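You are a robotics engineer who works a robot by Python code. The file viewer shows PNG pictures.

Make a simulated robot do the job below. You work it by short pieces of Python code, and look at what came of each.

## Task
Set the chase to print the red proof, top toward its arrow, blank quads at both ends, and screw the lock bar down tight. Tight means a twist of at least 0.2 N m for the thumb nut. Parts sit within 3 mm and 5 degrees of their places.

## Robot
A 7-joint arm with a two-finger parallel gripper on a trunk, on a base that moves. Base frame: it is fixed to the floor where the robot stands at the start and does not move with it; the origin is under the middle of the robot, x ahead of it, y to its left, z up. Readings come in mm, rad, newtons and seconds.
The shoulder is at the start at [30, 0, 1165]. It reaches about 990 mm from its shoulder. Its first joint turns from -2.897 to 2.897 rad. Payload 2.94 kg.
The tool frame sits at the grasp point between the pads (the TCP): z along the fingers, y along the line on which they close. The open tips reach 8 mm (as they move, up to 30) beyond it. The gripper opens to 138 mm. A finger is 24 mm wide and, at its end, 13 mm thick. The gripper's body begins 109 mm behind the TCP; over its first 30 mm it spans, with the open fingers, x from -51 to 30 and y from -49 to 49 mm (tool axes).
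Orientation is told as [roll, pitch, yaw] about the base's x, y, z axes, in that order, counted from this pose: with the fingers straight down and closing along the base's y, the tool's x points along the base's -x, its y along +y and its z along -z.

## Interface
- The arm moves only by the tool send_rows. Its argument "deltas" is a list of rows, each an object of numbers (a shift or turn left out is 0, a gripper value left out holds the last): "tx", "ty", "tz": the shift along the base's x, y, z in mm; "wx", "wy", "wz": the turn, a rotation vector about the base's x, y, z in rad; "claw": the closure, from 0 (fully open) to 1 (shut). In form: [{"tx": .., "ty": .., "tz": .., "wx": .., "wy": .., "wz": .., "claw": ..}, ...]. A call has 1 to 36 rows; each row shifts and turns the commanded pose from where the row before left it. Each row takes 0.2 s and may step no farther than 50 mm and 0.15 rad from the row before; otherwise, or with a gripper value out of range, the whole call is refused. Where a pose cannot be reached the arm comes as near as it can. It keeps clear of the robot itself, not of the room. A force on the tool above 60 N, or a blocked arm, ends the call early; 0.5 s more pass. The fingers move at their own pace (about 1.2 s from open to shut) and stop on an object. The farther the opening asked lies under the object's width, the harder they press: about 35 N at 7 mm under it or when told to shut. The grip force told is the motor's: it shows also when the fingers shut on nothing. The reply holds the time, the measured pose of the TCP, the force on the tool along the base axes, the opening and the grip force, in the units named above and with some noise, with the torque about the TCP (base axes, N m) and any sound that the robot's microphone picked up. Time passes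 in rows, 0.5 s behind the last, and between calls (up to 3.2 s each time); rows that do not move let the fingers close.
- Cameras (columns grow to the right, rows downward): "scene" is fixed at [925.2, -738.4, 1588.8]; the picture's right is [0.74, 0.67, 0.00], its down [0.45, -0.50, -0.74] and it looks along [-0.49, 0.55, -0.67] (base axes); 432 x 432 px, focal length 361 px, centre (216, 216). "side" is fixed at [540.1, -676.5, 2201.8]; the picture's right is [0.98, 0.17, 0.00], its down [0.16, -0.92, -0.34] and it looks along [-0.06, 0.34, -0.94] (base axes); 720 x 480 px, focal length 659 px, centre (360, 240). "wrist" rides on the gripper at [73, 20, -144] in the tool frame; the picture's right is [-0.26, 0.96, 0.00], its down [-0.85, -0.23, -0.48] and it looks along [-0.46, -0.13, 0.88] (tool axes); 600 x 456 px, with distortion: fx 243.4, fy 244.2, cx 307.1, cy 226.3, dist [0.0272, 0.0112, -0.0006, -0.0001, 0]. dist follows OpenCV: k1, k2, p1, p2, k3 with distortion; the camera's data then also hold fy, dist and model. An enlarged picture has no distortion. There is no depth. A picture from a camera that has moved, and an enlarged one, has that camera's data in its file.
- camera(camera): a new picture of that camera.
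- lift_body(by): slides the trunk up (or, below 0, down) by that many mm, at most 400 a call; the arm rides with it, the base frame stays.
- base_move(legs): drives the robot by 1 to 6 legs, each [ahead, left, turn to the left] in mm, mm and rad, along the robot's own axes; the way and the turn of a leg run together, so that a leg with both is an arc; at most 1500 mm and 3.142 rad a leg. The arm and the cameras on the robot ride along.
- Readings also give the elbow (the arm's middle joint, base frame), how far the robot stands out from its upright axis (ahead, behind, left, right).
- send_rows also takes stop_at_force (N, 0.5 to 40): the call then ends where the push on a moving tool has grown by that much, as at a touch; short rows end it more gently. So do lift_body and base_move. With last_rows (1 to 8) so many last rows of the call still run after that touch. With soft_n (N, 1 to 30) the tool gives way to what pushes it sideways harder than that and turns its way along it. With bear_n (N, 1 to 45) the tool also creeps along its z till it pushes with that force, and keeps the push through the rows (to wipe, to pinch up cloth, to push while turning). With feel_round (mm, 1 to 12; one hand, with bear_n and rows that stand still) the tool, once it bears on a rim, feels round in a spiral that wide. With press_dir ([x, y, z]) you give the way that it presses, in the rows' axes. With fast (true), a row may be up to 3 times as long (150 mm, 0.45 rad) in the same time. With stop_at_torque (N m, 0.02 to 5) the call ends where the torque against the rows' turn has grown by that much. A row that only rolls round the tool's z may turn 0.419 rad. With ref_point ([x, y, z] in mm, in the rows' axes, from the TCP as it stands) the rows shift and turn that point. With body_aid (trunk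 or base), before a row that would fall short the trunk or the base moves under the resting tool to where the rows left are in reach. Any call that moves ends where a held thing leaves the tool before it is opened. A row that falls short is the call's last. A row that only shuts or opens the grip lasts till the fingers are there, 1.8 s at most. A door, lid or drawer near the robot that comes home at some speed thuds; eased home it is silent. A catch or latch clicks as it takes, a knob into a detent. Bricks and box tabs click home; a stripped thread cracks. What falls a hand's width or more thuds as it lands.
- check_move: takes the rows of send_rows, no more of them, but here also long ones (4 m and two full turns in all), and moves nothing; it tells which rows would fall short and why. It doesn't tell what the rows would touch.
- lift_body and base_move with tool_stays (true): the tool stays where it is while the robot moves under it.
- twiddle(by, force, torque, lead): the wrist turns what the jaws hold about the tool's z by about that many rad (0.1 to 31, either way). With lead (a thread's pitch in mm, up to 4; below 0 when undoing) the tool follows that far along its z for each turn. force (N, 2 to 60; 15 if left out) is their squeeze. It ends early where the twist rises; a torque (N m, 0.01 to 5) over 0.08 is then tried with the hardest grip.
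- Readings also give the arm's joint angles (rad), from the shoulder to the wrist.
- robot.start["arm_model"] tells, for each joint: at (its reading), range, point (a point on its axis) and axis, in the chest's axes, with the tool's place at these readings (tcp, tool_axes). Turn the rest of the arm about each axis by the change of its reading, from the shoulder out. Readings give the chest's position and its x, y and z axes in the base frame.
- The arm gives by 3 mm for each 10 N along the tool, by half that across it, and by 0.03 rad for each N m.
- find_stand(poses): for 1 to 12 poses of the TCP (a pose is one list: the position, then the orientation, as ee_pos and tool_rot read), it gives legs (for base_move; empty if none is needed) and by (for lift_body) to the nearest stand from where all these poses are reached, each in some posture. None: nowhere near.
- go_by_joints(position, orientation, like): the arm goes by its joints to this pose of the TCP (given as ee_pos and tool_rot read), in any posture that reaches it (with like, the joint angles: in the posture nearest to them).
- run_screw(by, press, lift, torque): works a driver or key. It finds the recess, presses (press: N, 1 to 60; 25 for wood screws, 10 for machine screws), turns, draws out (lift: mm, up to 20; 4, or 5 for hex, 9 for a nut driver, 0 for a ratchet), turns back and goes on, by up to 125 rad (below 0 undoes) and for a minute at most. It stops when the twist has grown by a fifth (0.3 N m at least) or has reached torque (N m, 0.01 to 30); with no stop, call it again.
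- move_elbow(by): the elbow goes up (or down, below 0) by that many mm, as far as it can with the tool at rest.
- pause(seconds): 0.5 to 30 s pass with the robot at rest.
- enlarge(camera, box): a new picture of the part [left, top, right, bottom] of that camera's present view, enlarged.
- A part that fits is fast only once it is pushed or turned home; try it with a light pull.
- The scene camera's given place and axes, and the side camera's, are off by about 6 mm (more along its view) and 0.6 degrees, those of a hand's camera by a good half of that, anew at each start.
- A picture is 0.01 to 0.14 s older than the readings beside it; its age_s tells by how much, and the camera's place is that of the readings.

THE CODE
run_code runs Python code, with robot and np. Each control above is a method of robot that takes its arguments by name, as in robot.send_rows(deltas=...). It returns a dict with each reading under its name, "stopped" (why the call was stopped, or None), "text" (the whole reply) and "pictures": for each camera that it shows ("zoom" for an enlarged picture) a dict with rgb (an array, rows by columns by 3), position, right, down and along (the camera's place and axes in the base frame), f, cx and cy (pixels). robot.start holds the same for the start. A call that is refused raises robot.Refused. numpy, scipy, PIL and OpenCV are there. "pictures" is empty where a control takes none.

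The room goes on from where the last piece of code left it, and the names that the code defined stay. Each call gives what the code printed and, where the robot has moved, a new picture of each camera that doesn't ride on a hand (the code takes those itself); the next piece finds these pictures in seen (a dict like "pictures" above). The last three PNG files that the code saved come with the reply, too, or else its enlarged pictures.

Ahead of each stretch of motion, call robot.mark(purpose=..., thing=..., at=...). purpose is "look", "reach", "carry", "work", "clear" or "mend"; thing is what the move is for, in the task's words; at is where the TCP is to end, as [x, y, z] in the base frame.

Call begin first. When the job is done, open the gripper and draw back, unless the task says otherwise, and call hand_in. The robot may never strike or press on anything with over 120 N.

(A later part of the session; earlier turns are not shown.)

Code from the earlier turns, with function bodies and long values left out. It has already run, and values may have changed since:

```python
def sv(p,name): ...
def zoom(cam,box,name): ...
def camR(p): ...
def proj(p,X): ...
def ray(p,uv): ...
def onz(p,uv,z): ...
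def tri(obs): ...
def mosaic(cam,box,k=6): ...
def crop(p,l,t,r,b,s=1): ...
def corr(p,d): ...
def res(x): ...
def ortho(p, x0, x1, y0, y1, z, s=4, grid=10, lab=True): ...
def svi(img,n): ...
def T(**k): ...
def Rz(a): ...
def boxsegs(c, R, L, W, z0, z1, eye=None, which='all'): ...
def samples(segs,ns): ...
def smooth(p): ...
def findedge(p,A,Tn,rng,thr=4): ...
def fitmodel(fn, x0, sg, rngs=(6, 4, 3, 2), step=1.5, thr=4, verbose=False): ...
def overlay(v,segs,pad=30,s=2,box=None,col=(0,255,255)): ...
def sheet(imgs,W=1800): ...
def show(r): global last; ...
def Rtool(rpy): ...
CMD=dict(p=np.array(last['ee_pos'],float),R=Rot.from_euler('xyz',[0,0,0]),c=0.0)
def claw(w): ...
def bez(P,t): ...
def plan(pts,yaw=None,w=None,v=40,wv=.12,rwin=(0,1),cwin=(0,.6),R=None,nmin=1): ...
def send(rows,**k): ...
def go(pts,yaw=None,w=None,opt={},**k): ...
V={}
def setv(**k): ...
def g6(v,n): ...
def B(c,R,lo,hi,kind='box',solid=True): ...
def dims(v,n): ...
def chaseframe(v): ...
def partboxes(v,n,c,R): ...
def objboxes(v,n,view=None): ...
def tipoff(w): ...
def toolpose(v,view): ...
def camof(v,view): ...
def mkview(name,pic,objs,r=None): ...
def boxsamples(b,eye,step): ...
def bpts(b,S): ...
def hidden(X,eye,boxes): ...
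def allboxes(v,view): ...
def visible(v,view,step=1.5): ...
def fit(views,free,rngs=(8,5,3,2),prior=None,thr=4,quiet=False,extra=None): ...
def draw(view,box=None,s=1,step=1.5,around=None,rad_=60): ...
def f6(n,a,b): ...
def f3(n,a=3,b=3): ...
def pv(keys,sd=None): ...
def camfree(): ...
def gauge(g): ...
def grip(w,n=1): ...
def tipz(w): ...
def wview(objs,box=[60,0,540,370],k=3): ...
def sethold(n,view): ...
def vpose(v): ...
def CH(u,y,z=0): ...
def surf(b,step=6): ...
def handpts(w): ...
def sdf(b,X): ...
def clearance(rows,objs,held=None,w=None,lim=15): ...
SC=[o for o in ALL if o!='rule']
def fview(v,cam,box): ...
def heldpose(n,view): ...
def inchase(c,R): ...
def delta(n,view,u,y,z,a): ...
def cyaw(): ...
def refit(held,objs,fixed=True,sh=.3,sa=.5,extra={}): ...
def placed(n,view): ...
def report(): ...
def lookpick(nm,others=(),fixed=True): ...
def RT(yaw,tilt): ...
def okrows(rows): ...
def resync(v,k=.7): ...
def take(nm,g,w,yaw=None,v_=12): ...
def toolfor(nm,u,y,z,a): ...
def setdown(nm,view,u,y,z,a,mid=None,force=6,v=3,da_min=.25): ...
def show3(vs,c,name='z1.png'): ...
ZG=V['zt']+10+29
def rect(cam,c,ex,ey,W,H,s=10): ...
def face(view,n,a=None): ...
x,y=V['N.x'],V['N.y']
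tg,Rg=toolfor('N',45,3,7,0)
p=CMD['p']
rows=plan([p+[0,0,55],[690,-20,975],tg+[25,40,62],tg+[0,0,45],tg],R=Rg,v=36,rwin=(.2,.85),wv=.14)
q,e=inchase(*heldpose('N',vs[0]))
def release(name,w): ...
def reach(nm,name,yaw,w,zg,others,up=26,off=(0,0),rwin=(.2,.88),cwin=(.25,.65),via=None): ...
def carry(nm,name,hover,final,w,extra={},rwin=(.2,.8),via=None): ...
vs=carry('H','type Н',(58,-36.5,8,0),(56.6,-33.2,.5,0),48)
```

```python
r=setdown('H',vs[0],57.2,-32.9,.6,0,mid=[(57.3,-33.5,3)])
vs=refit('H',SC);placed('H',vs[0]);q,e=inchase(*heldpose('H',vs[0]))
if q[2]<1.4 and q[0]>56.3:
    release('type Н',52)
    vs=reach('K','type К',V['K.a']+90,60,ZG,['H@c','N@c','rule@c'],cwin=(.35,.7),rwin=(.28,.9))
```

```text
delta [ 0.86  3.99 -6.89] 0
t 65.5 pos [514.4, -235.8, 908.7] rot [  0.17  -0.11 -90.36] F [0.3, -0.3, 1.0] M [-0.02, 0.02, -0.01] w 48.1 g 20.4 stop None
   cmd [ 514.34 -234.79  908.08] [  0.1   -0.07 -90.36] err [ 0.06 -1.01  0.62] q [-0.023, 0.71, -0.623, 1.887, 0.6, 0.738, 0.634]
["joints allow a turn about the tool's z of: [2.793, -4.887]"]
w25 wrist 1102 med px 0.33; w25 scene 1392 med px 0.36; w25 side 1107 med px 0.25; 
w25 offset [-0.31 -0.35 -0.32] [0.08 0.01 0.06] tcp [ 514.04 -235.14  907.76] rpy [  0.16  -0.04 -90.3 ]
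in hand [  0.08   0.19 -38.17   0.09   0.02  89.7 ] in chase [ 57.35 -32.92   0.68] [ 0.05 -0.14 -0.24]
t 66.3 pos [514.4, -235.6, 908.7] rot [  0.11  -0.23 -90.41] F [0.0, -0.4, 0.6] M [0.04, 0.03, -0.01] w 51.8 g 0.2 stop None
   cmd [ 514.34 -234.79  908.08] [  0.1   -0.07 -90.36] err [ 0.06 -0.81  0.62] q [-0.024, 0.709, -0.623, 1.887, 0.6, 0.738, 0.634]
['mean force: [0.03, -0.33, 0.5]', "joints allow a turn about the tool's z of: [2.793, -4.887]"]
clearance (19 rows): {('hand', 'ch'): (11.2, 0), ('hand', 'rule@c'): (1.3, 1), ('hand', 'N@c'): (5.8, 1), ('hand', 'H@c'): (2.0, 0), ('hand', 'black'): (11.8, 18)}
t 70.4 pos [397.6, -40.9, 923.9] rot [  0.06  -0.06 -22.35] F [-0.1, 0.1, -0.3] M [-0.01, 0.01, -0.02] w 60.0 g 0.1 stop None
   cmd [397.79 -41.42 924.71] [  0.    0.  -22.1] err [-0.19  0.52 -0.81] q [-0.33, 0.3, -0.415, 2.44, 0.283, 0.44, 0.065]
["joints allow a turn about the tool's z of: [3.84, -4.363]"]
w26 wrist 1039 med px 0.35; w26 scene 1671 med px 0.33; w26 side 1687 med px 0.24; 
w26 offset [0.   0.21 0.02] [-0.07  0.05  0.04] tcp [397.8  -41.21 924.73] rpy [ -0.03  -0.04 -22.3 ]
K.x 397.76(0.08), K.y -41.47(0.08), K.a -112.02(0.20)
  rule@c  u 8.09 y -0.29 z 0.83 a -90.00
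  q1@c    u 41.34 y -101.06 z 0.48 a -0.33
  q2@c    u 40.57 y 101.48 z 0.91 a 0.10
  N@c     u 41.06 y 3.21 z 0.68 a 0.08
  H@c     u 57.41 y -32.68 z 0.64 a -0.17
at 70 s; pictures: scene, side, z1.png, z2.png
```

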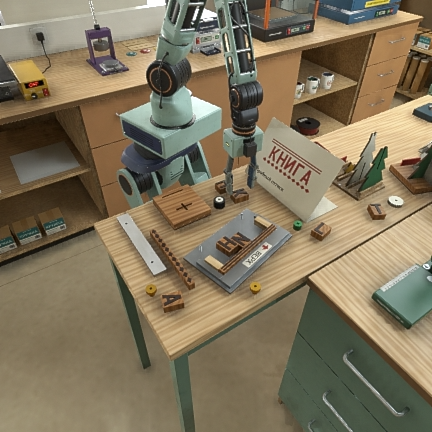

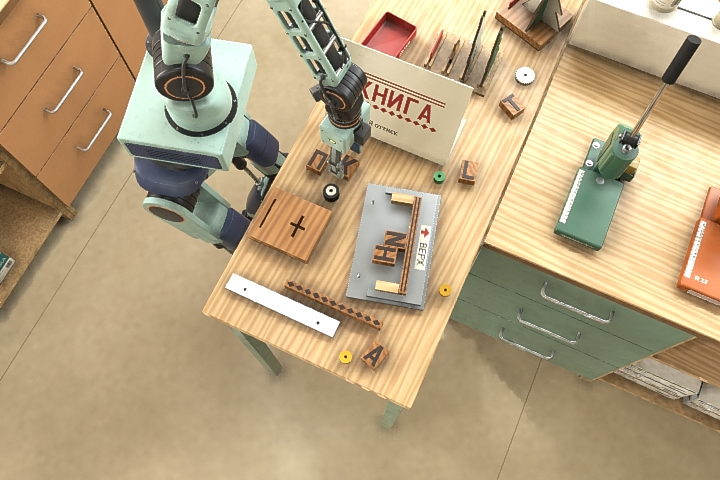

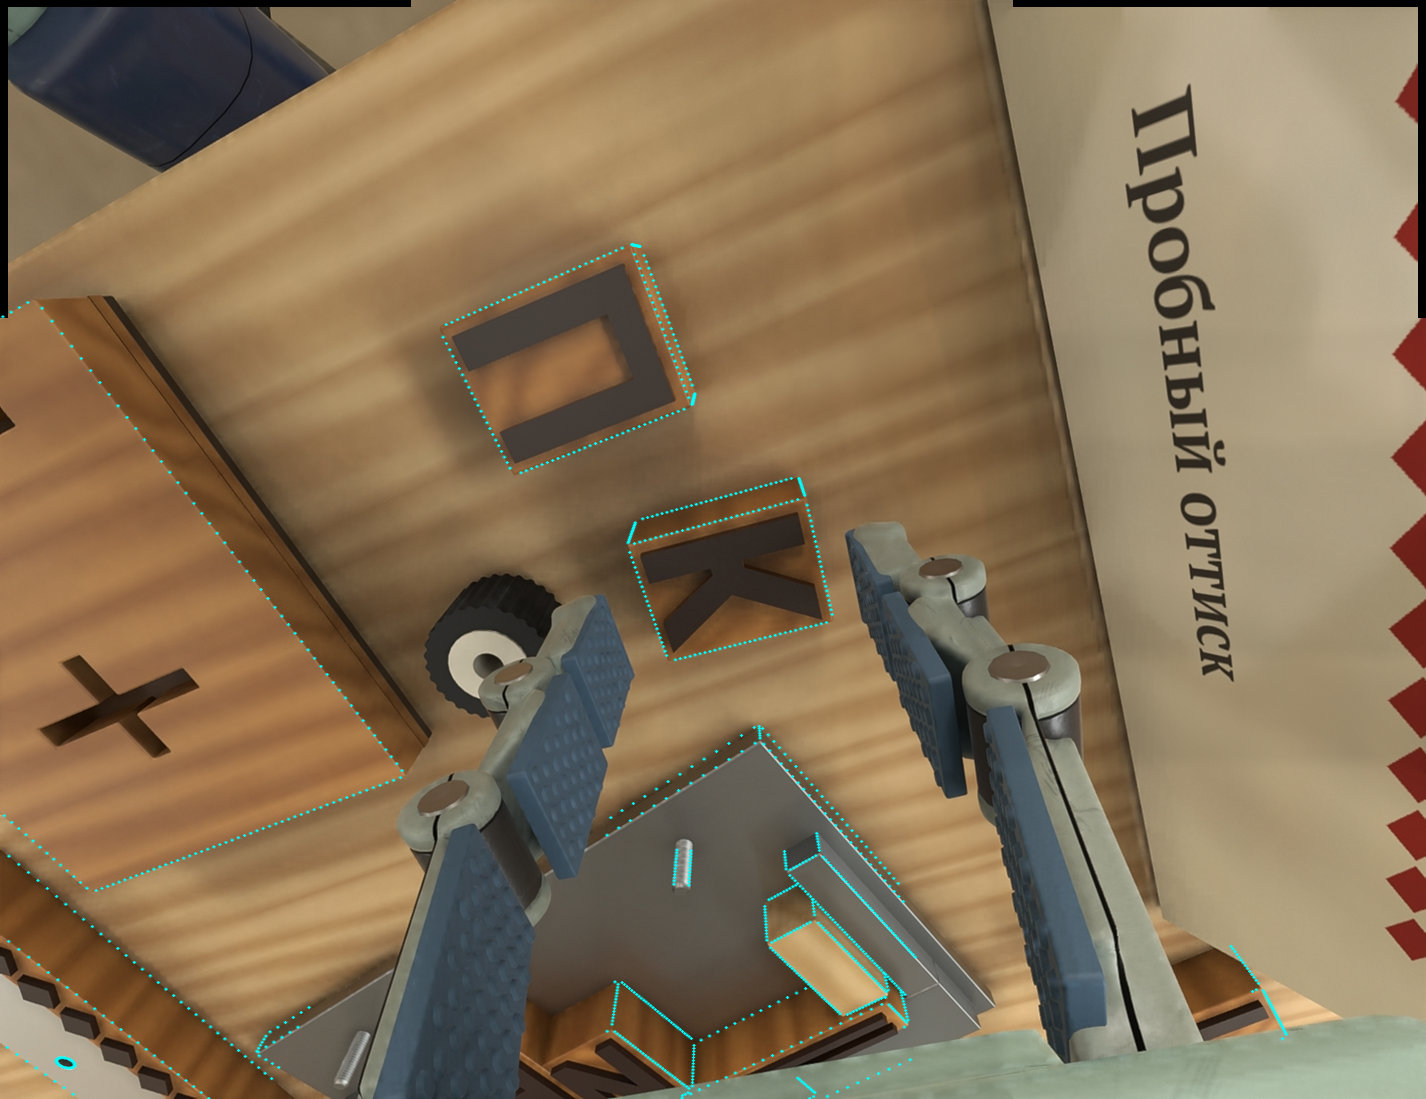

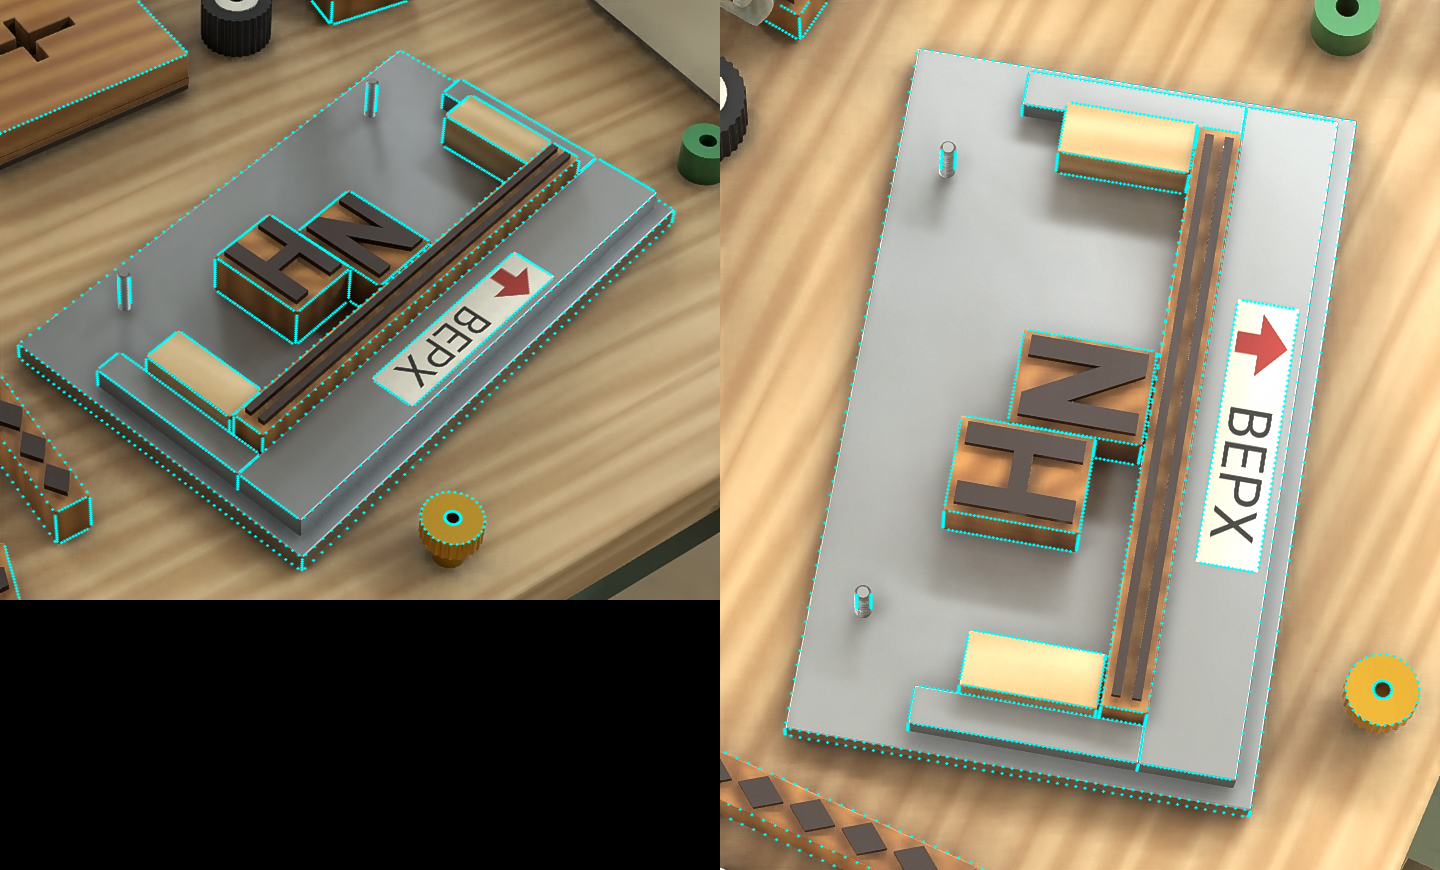

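```python
vg=take('K',[V['K.x'],V['K.y'],ZG],42);V['h_K.5']=-90.
vs=carry('K','type К',(57.6,-70.9,29,0),(57.4,-70.9,.5,0),48,rwin=(.2,.88))
```

```text
t 72.5 pos [397.3, -42.1, 898.4] rot [ -0.06   0.   -22.12] F [-0.1, 0.4, 0.9] M [0.01, 0.01, -0.03] w 48.1 g 20.6 stop None
   cmd [397.76 -41.47 898.71] [  0.    0.  -22.1] err [-0.46 -0.63 -0.31] q [-0.288, 0.384, -0.374, 2.443, 0.389, 0.365, -0.042]
['mean force: [-0.03, -0.06, 0.45]', "joints allow a turn about the tool's z of: [3.84, -4.363]"]
w27 wrist 698 med px 0.28; 
w27 offset [ 0.16 -0.58 -0.19] [-0.01  0.07  0.02] tcp [397.92 -42.05 898.51] rpy [ -0.09   0.06 -22.1 ]
K.x 397.81(0.09), K.y -41.93(0.12), K.a -112.09(0.23)
hold K [ -0.1    0.13 -38.81   0.06   0.09 -89.99]
clearance (28 rows): {('hand', 'black'): (9.5, 0), ('held', 'H@c'): (6.8, 27), ('held', 'q1@c'): (9.4, 27)}
t 78.3 pos [513.2, -274.6, 937.5] rot [-0.06  0.34 89.44] F [0.1, -0.4, -0.3] M [0.01, -0.01, 0.0] w 48.1 g 20.2 stop None
   cmd [ 513.92 -273.07  936.72] [-0.09  0.06 89.64] err [-0.72 -1.53  0.78] q [0.445, 0.593, -0.11, 1.812, 0.086, 0.737, -2.161]
["joints allow a turn about the tool's z of: [5.934, -1.745]"]
w28 wrist 1571 med px 0.35; w28 scene 1522 med px 0.33; w28 side 920 med px 0.25; 
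w28 offset [ 0.15 -0.64 -0.17] [ 0.04 -0.01  0.  ] tcp [ 514.07 -273.72  936.55] rpy [-0.07  0.3  89.44]
in hand [ -0.07   0.   -38.84  -0.54   0.07 -89.93] in chase [ 57.33 -71.67  28.8 ] [-0.84  0.   -0.13]
at 78 s; pictures: scene, side, z1.png
```

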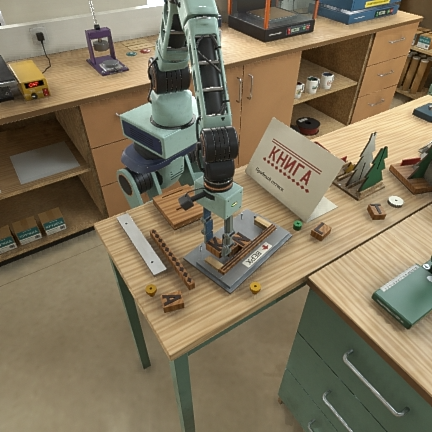

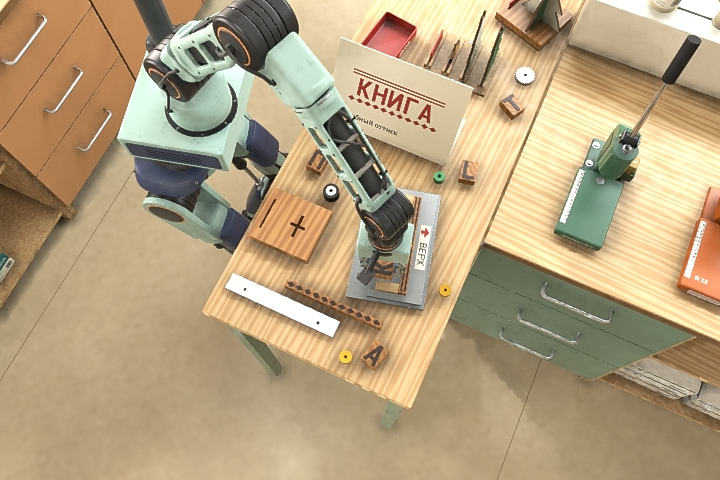

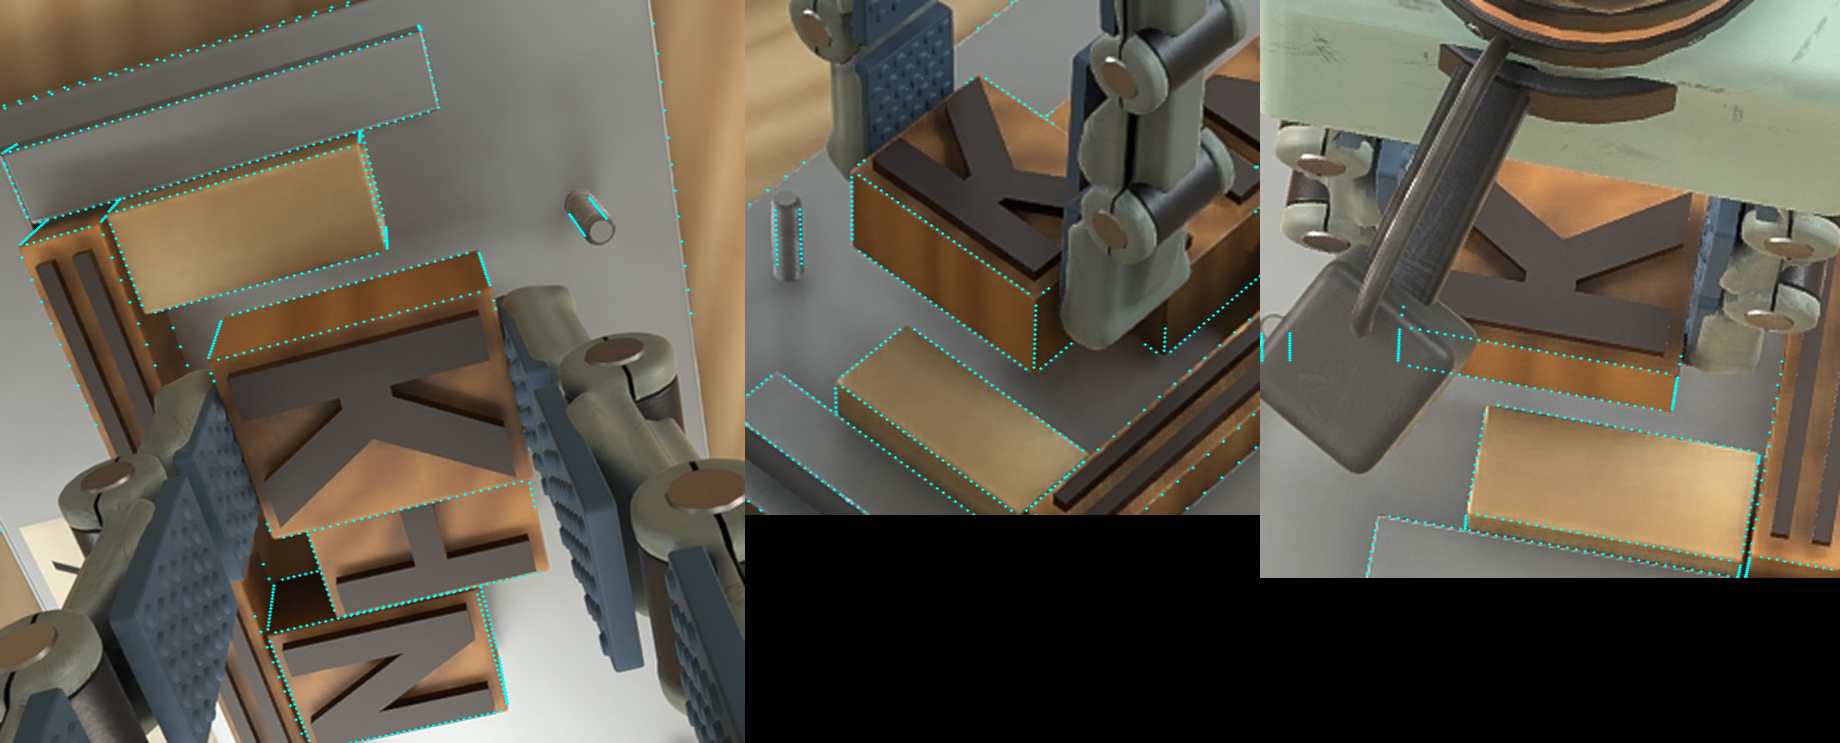

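```python
r=setdown('K',vs[0],57.4,-72.6,.7,0,mid=[(57.4,-71.1,24),(57.4,-71.1,9)],v=5)
vs=refit('K',SC);placed('K',vs[0]);q,e=inchase(*heldpose('K',vs[0]))
if q[2]<1.5 and q[0]>56.3:
    release('type К',51.6)
    vs=reach('L','type Г',V['L.a']+90,60,ZG,['K@c','H@c','N@c','rule@c'],cwin=(.35,.7),rwin=(.25,.88))
else: show3(vs,heldpose('K',vs[0])[0])
```

```text
delta [ -0.07  -0.93 -28.1 ] 0
t 80.3 pos [514.2, -275.4, 909.3] rot [-0.06  0.34 89.44] F [1.1, 0.2, 1.1] M [0.04, 0.04, -0.02] w 48.1 g 20.8 stop None
   cmd [ 513.85 -274.    908.62] [-0.09  0.06 89.64] err [ 0.35 -1.4   0.68] q [0.456, 0.646, -0.098, 1.819, 0.089, 0.677, -2.164]
["joints allow a turn about the tool's z of: [5.934, -1.745]"]
w29 wrist 1318 med px 0.37; w29 scene 1437 med px 0.34; w29 side 928 med px 0.26; 
w29 offset [-0.14  0.21  0.04] [ 0.01 -0.01 -0.  ] tcp [ 513.71 -273.79  908.66] rpy [-0.07  0.34 89.43]
in hand [ -0.07  -0.14 -38.79   0.2    0.14 -90.02] in chase [ 57.54 -71.77   0.96] [-0.14  0.07 -0.23]
t 80.9 pos [514.1, -275.4, 909.3] rot [-0.06  0.34 89.44] F [-0.5, -0.2, 0.4] M [0.0, 0.0, 0.0] w 51.8 g 0.0 stop None
   cmd [ 513.85 -274.    908.62] [-0.09  0.06 89.64] err [ 0.25 -1.4   0.68] q [0.456, 0.646, -0.098, 1.819, 0.089, 0.677, -2.164]
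['mean force: [0.27, -0.06, 0.55]', "joints allow a turn about the tool's z of: [5.934, -1.745]"]
clearance (25 rows): {('hand', 'ch'): (4.7, 2), ('hand', 'rule@c'): (2.7, 2), ('hand', 'q1@c'): (7.5, 2), ('hand', 'H@c'): (9.3, 2), ('hand', 'K@c'): (1.8, 0)}
t 86.3 pos [666.0, -7.4, 925.3] rot [ 0.17  0.   -2.46] F [0.0, 0.3, 1.3] M [0.01, 0.05, 0.0] w 60.0 g 0.1 stop None
   cmd [665.89  -6.57 924.71] [ 0.    0.   -2.34] err [ 0.11 -0.83  0.59] q [-0.279, 0.838, -0.389, 1.454, 0.367, 0.923, -0.175]
["joints allow a turn about the tool's z of: [3.665, -3.665]"]
w30 wrist 626 med px 0.40; w30 scene 1744 med px 0.33; w30 side 1778 med px 0.26; 
w30 offset [ 0.56 -0.65 -0.32] [ 0.17 -0.02  0.2 ] tcp [666.45  -7.21 924.39] rpy [ 0.34 -0.01 -2.27]
L.x 665.65(0.11), L.y -6.81(0.14), L.a -92.28(0.24)
  rule@c  u 8.07 y -0.31 z 0.89 a -89.99
  q1@c    u 41.34 y -101.06 z 0.48 a -0.33
  q2@c    u 40.57 y 101.48 z 0.91 a 0.10
  N@c     u 40.93 y 3.33 z 0.45 a 0.06
  H@c     u 57.40 y -32.69 z 0.70 a -0.14
  K@c     u 57.94 y -71.62 z 0.65 a -0.10
at 86 s; pictures: scene, side, z1.png, z2.png
```

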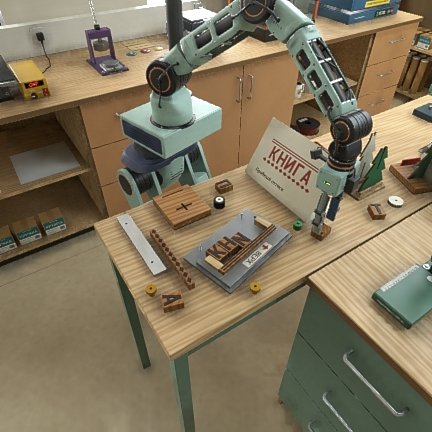

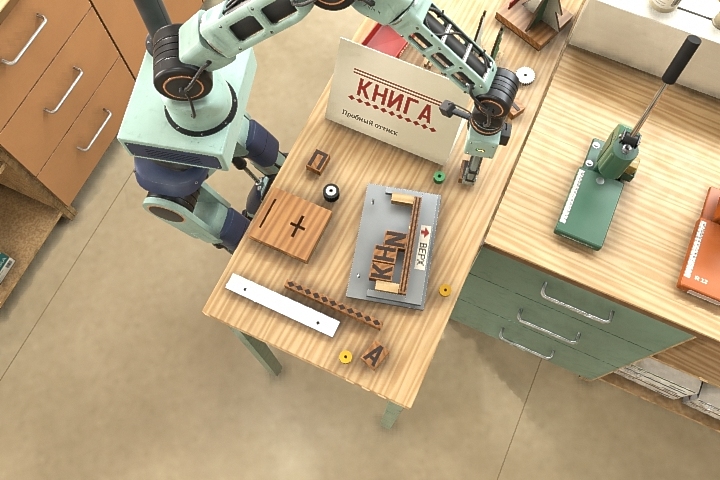

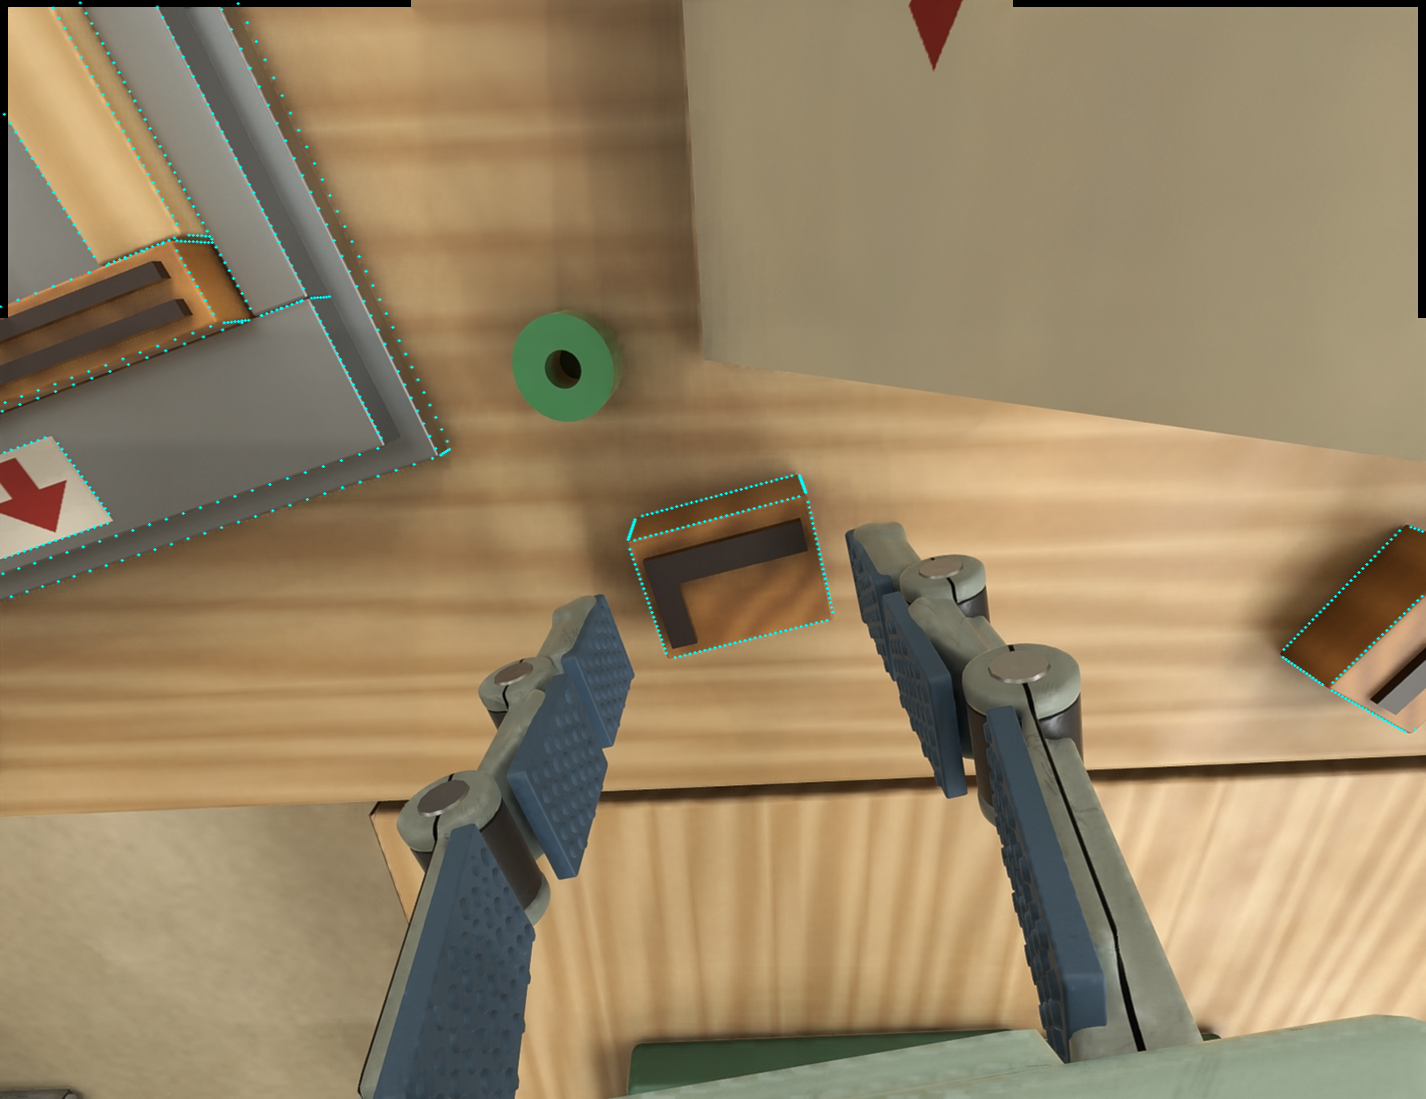

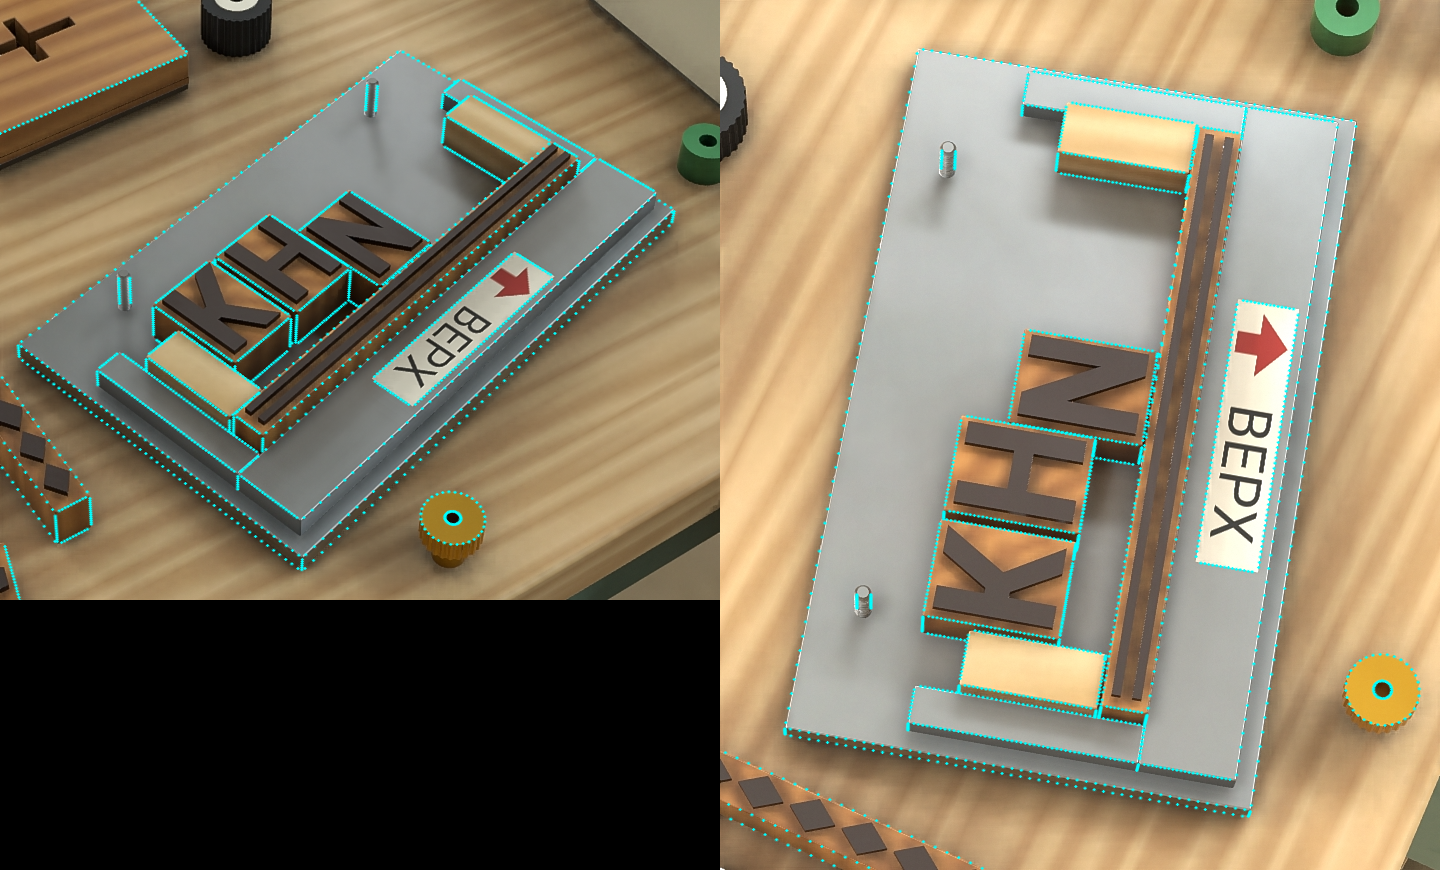

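```python
vg=take('L',[V['L.x'],V['L.y'],ZG],42);V['h_L.5']=-90.
vs=carry('L','type Г',(57.6,43.5,8,0),(57.2,35,.5,0),48,rwin=(.2,.78),via=[600,-100,975])
```

```text
t 88.4 pos [664.4, -8.6, 899.3] rot [ 0.17  0.   -2.46] F [-0.1, -0.7, -0.8] M [-0.02, 0.0, -0.02] w 48.0 g 20.3 stop None
   cmd [665.65  -6.81 898.71] [ 0.    0.   -2.34] err [-1.25 -1.79  0.59] q [-0.288, 0.883, -0.401, 1.463, 0.407, 0.88, -0.202]
['mean force: [0.21, 0.03, -0.1]', "joints allow a turn about the tool's z of: [3.665, -3.665]"]
w31 wrist 436 med px 0.36; 
w31 offset [-0.2  -0.44 -0.59] [0.07 0.09 0.18] tcp [665.45  -7.25 898.11] rpy [ 0.24  0.09 -2.29]
L.x 665.85(0.14), L.y -7.08(0.17), L.a -92.42(0.24)
hold L [  0.45   0.02 -38.41   0.09  -0.24 -90.13]
clearance (27 rows): {('held', 'N@c'): (4.4, 23), ('hand', 'rule@c'): (4.5, 26), ('hand', 'N@c'): (9.8, 24), ('held', 'ch'): (8.0, 26)}
t 94.1 pos [514.4, -158.5, 915.8] rot [ 0.23  0.11 89.44] F [0.2, -0.3, 0.3] M [-0.01, -0.01, -0.01] w 48.0 g 20.8 stop None
   cmd [ 514.73 -159.21  915.32] [ 0.24  0.09 89.64] err [-0.33  0.71  0.48] q [0.234, 0.55, -0.089, 1.983, 0.075, 0.614, -1.93]
["joints allow a turn about the tool's z of: [5.76, -2.094]"]
w32 wrist 1200 med px 0.51; w32 scene 1675 med px 0.33; w32 side 1525 med px 0.27; 
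w32 offset [ 0.54 -0.05 -0.17] [-0.05  0.   -0.06] tcp [ 515.28 -159.26  915.14] rpy [ 0.23  0.16 89.38]
in hand [  0.53   0.06 -38.33   0.01  -0.24 -90.01] in chase [57.09 43.48  7.9 ] [-0.15 -0.01 -0.27]
at 94 s; pictures: scene, side, z1.png
```

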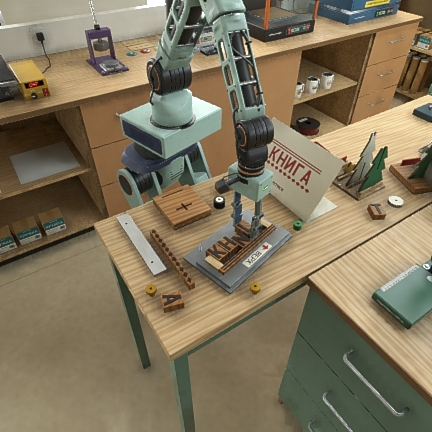

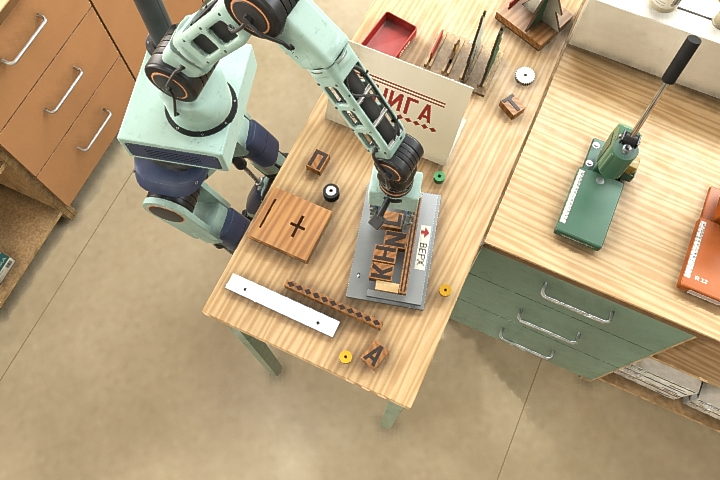

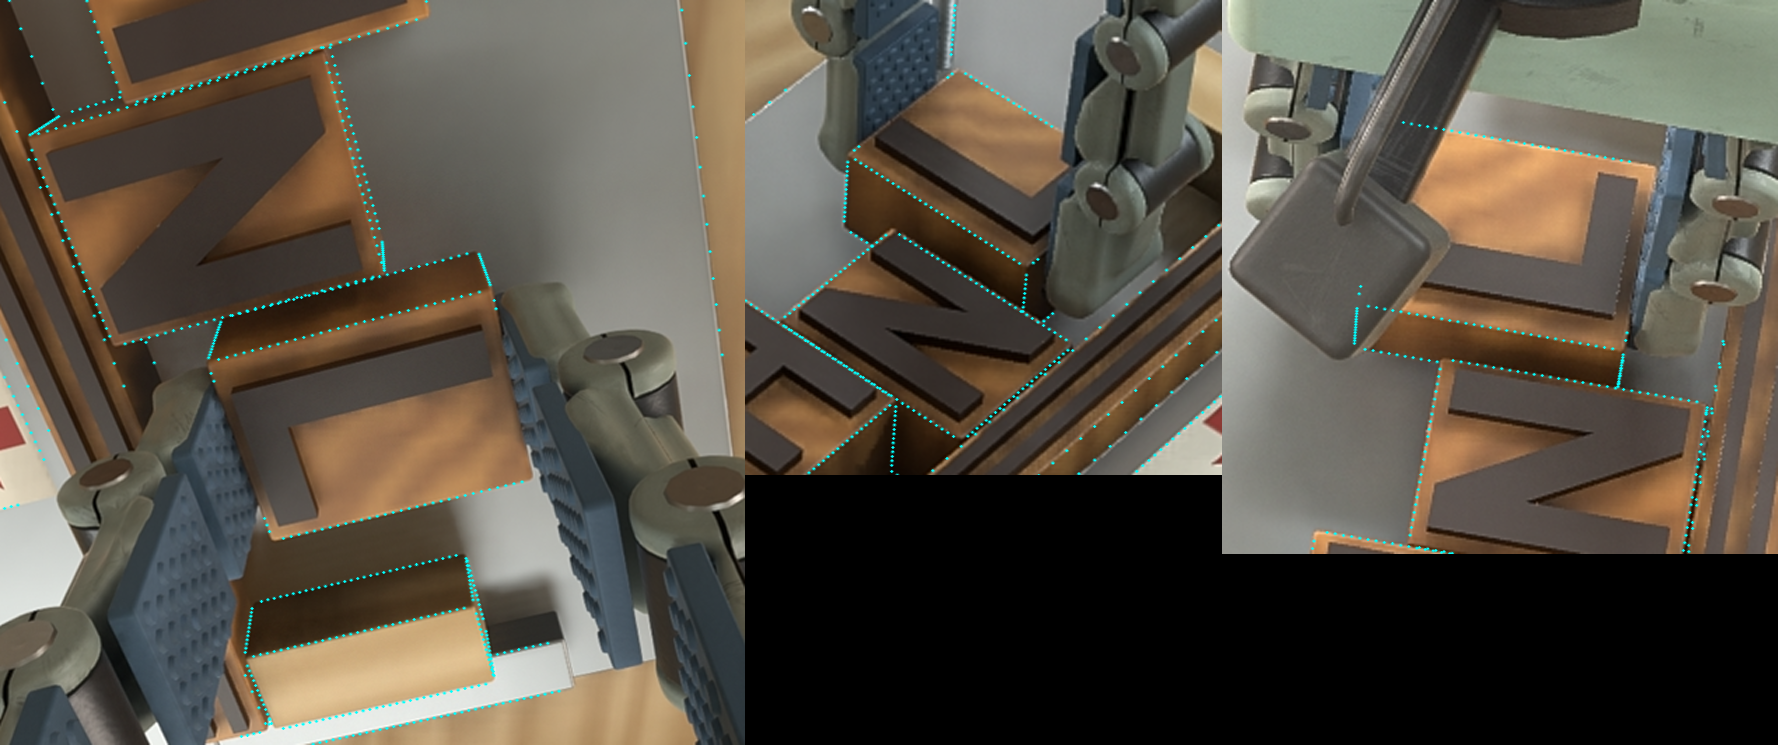

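```python
r=setdown('L',vs[0],57.1,34.3,.9,0,mid=[(57.1,42,2),(57.1,39.5,1.2)],v=2.5,force=4)
V['N@c.y']-=4.4;V['H@c.y']-=4.4;V['K@c.y']-=1.5
ex={}
for o in('N@c','H@c','K@c','q1@c'):ex.update(f3(o,1,1))
vs=refit('L',SC,extra=ex);report();show3(vs,heldpose('L',vs[0])[0])
```

```text
delta [-0.06 -9.18 -7.  ] 0.27320196705537114
t 95.7 pos [514.4, -169.7, 907.8] rot [ 0.11  0.11 89.9 ] F [0.1, 0.1, 0.3] M [0.03, 0.0, 0.02] w 48.0 g 20.5 stop None
   cmd [ 514.67 -168.4   908.32] [ 0.24  0.09 89.92] err [-0.27 -1.3  -0.52] q [0.258, 0.569, -0.082, 1.974, 0.075, 0.604, -1.958]
["joints allow a turn about the tool's z of: [5.76, -1.92]"]
w33 wrist 1120 med px 0.39; w33 scene 1670 med px 0.35; w33 side 1483 med px 0.26; 
w33 offset [ 0.16  1.07 -0.7 ] [0.21 0.02 0.06] tcp [ 514.83 -167.33  907.62] rpy [ 0.14 -0.1  89.96]
in hand [  0.43  -0.11 -38.2    0.19  -0.1  -90.12] in chase [57.26 35.48  0.51] [0.29 0.03 0.2 ]
  rule@c  u 8.07 y -0.31 z 0.89 a -89.99
  q1@c    u 41.31 y -100.97 z 0.48 a -0.10
  q2@c    u 40.57 y 101.48 z 0.91 a 0.10
  N@c     u 40.87 y -0.65 z 0.45 a 0.44
  H@c     u 57.35 y -37.07 z 0.70 a 0.23
  K@c     u 57.85 y -72.87 z 0.65 a 0.26
at 96 s; pictures: scene, side, z1.png
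```

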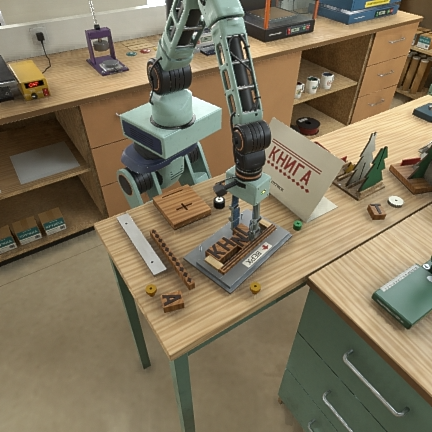

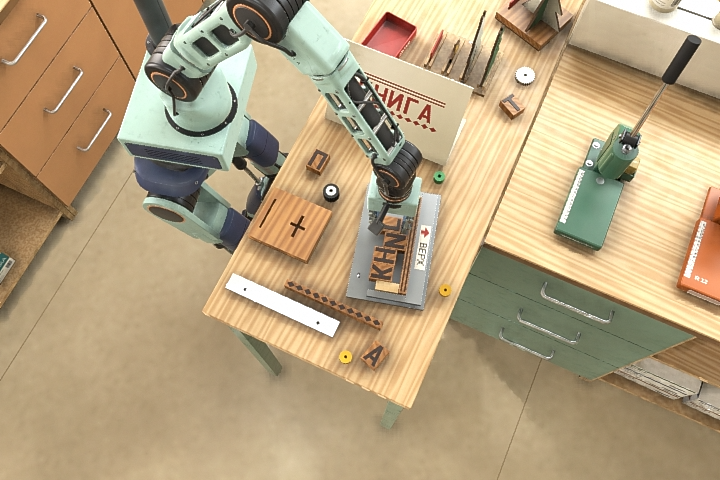

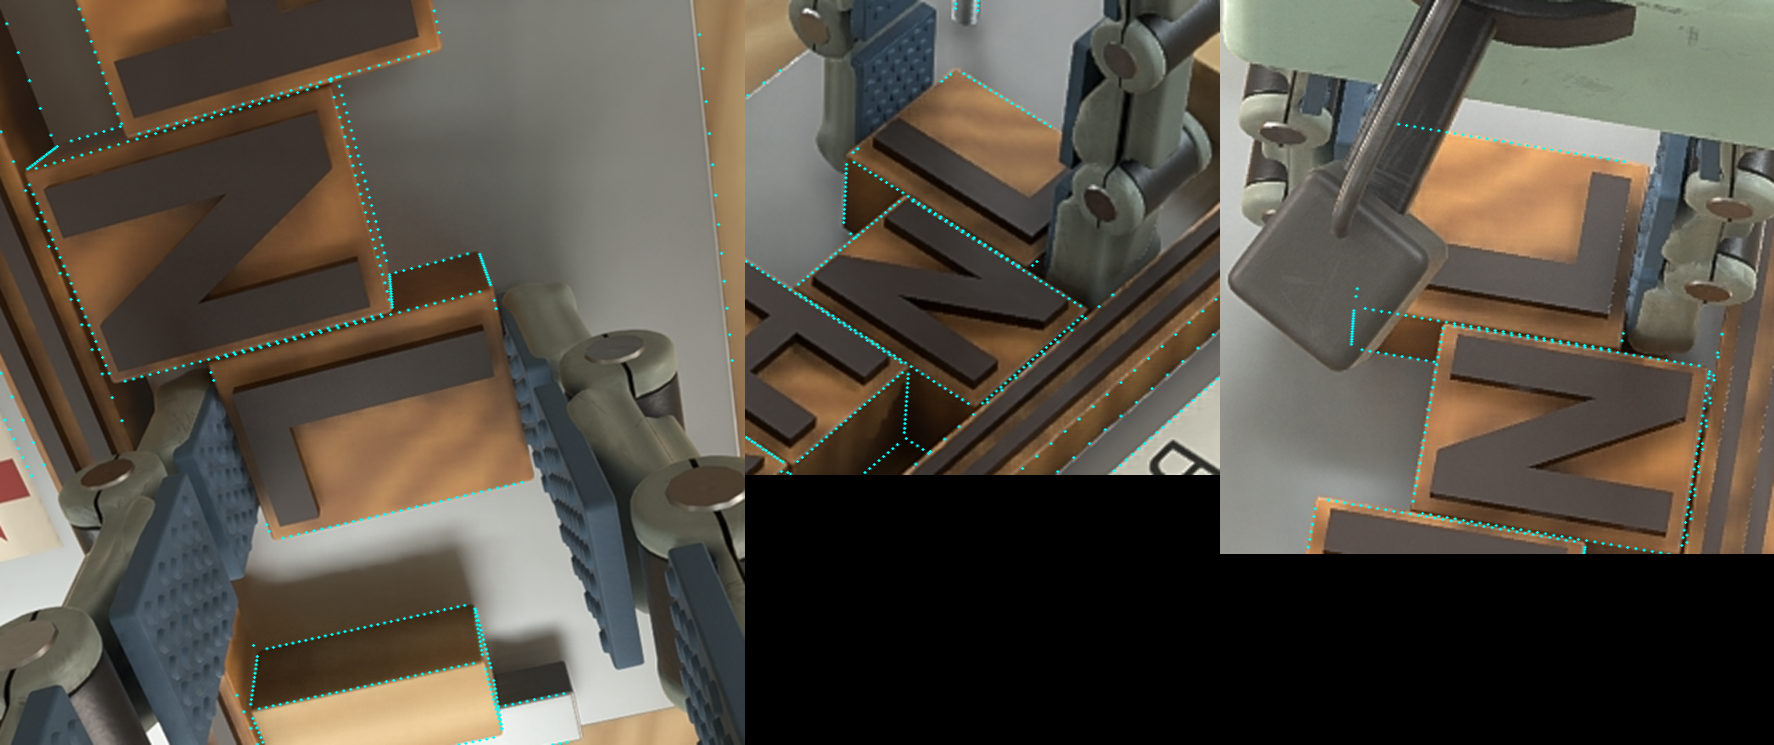

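```python
placed('L',vs[0]);release('type Г',51.6)
vs=reach('A','type А',V['A.a']-90,60,ZG,['L@c','q2@c'],cwin=(.35,.7),rwin=(.2,.9))
```

```text
t 96.7 pos [514.3, -170.0, 907.8] rot [ 0.    0.11 89.9 ] F [-0.1, -0.2, -0.8] M [-0.01, -0.03, 0.0] w 52.1 g 0.0 stop None
   cmd [ 514.67 -168.4   908.32] [ 0.24  0.09 89.92] err [-0.37 -1.6  -0.52] q [0.258, 0.567, -0.082, 1.976, 0.073, 0.602, -1.958]
['mean force: [-0.87, -0.06, 0.38]', "joints allow a turn about the tool's z of: [5.76, -1.92]"]
clearance (29 rows): {('hand', 'ch'): (10.9, 0), ('hand', 'rule@c'): (2.6, 1), ('hand', 'N@c'): (4.7, 2), ('hand', 'L@c'): (1.6, 0)}
t 103.0 pos [528.7, -445.4, 925.4] rot [  0.23   0.   -30.94] F [0.0, 0.2, -0.4] M [-0.01, -0.01, 0.01] w 59.8 g 0.0 stop None
   cmd [ 528.84 -445.09  924.71] [  0.     0.   -30.97] err [-0.14 -0.31  0.69] q [0.452, 0.953, -0.548, 1.293, 0.522, 1.035, -0.538]
["joints allow a turn about the tool's z of: [3.84, -3.316]"]
w34 wrist 766 med px 0.38; w34 scene 1731 med px 0.34; w34 side 1336 med px 0.31; 
w34 offset [ 0.49 -0.35  0.13] [ 0.01 -0.07  0.12] tcp [ 529.33 -445.44  924.84] rpy [  0.27  -0.05 -30.82]
A.x 528.86(0.10), A.y -445.13(0.10), A.a 58.93(0.23)
  rule@c  u 8.07 y -0.31 z 0.89 a -89.99
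  q1@c    u 41.31 y -100.97 z 0.48 a -0.10
  q2@c    u 40.68 y 101.48 z 0.90 a 0.02
  N@c     u 40.87 y -0.65 z 0.45 a 0.44
  H@c     u 57.35 y -37.07 z 0.70 a 0.23
  K@c     u 57.85 y -72.87 z 0.65 a 0.26
  L@c     u 57.23 y 34.69 z 0.96 a 0.03
at 103 s; pictures: scene, side, z1.png, z2.png
```

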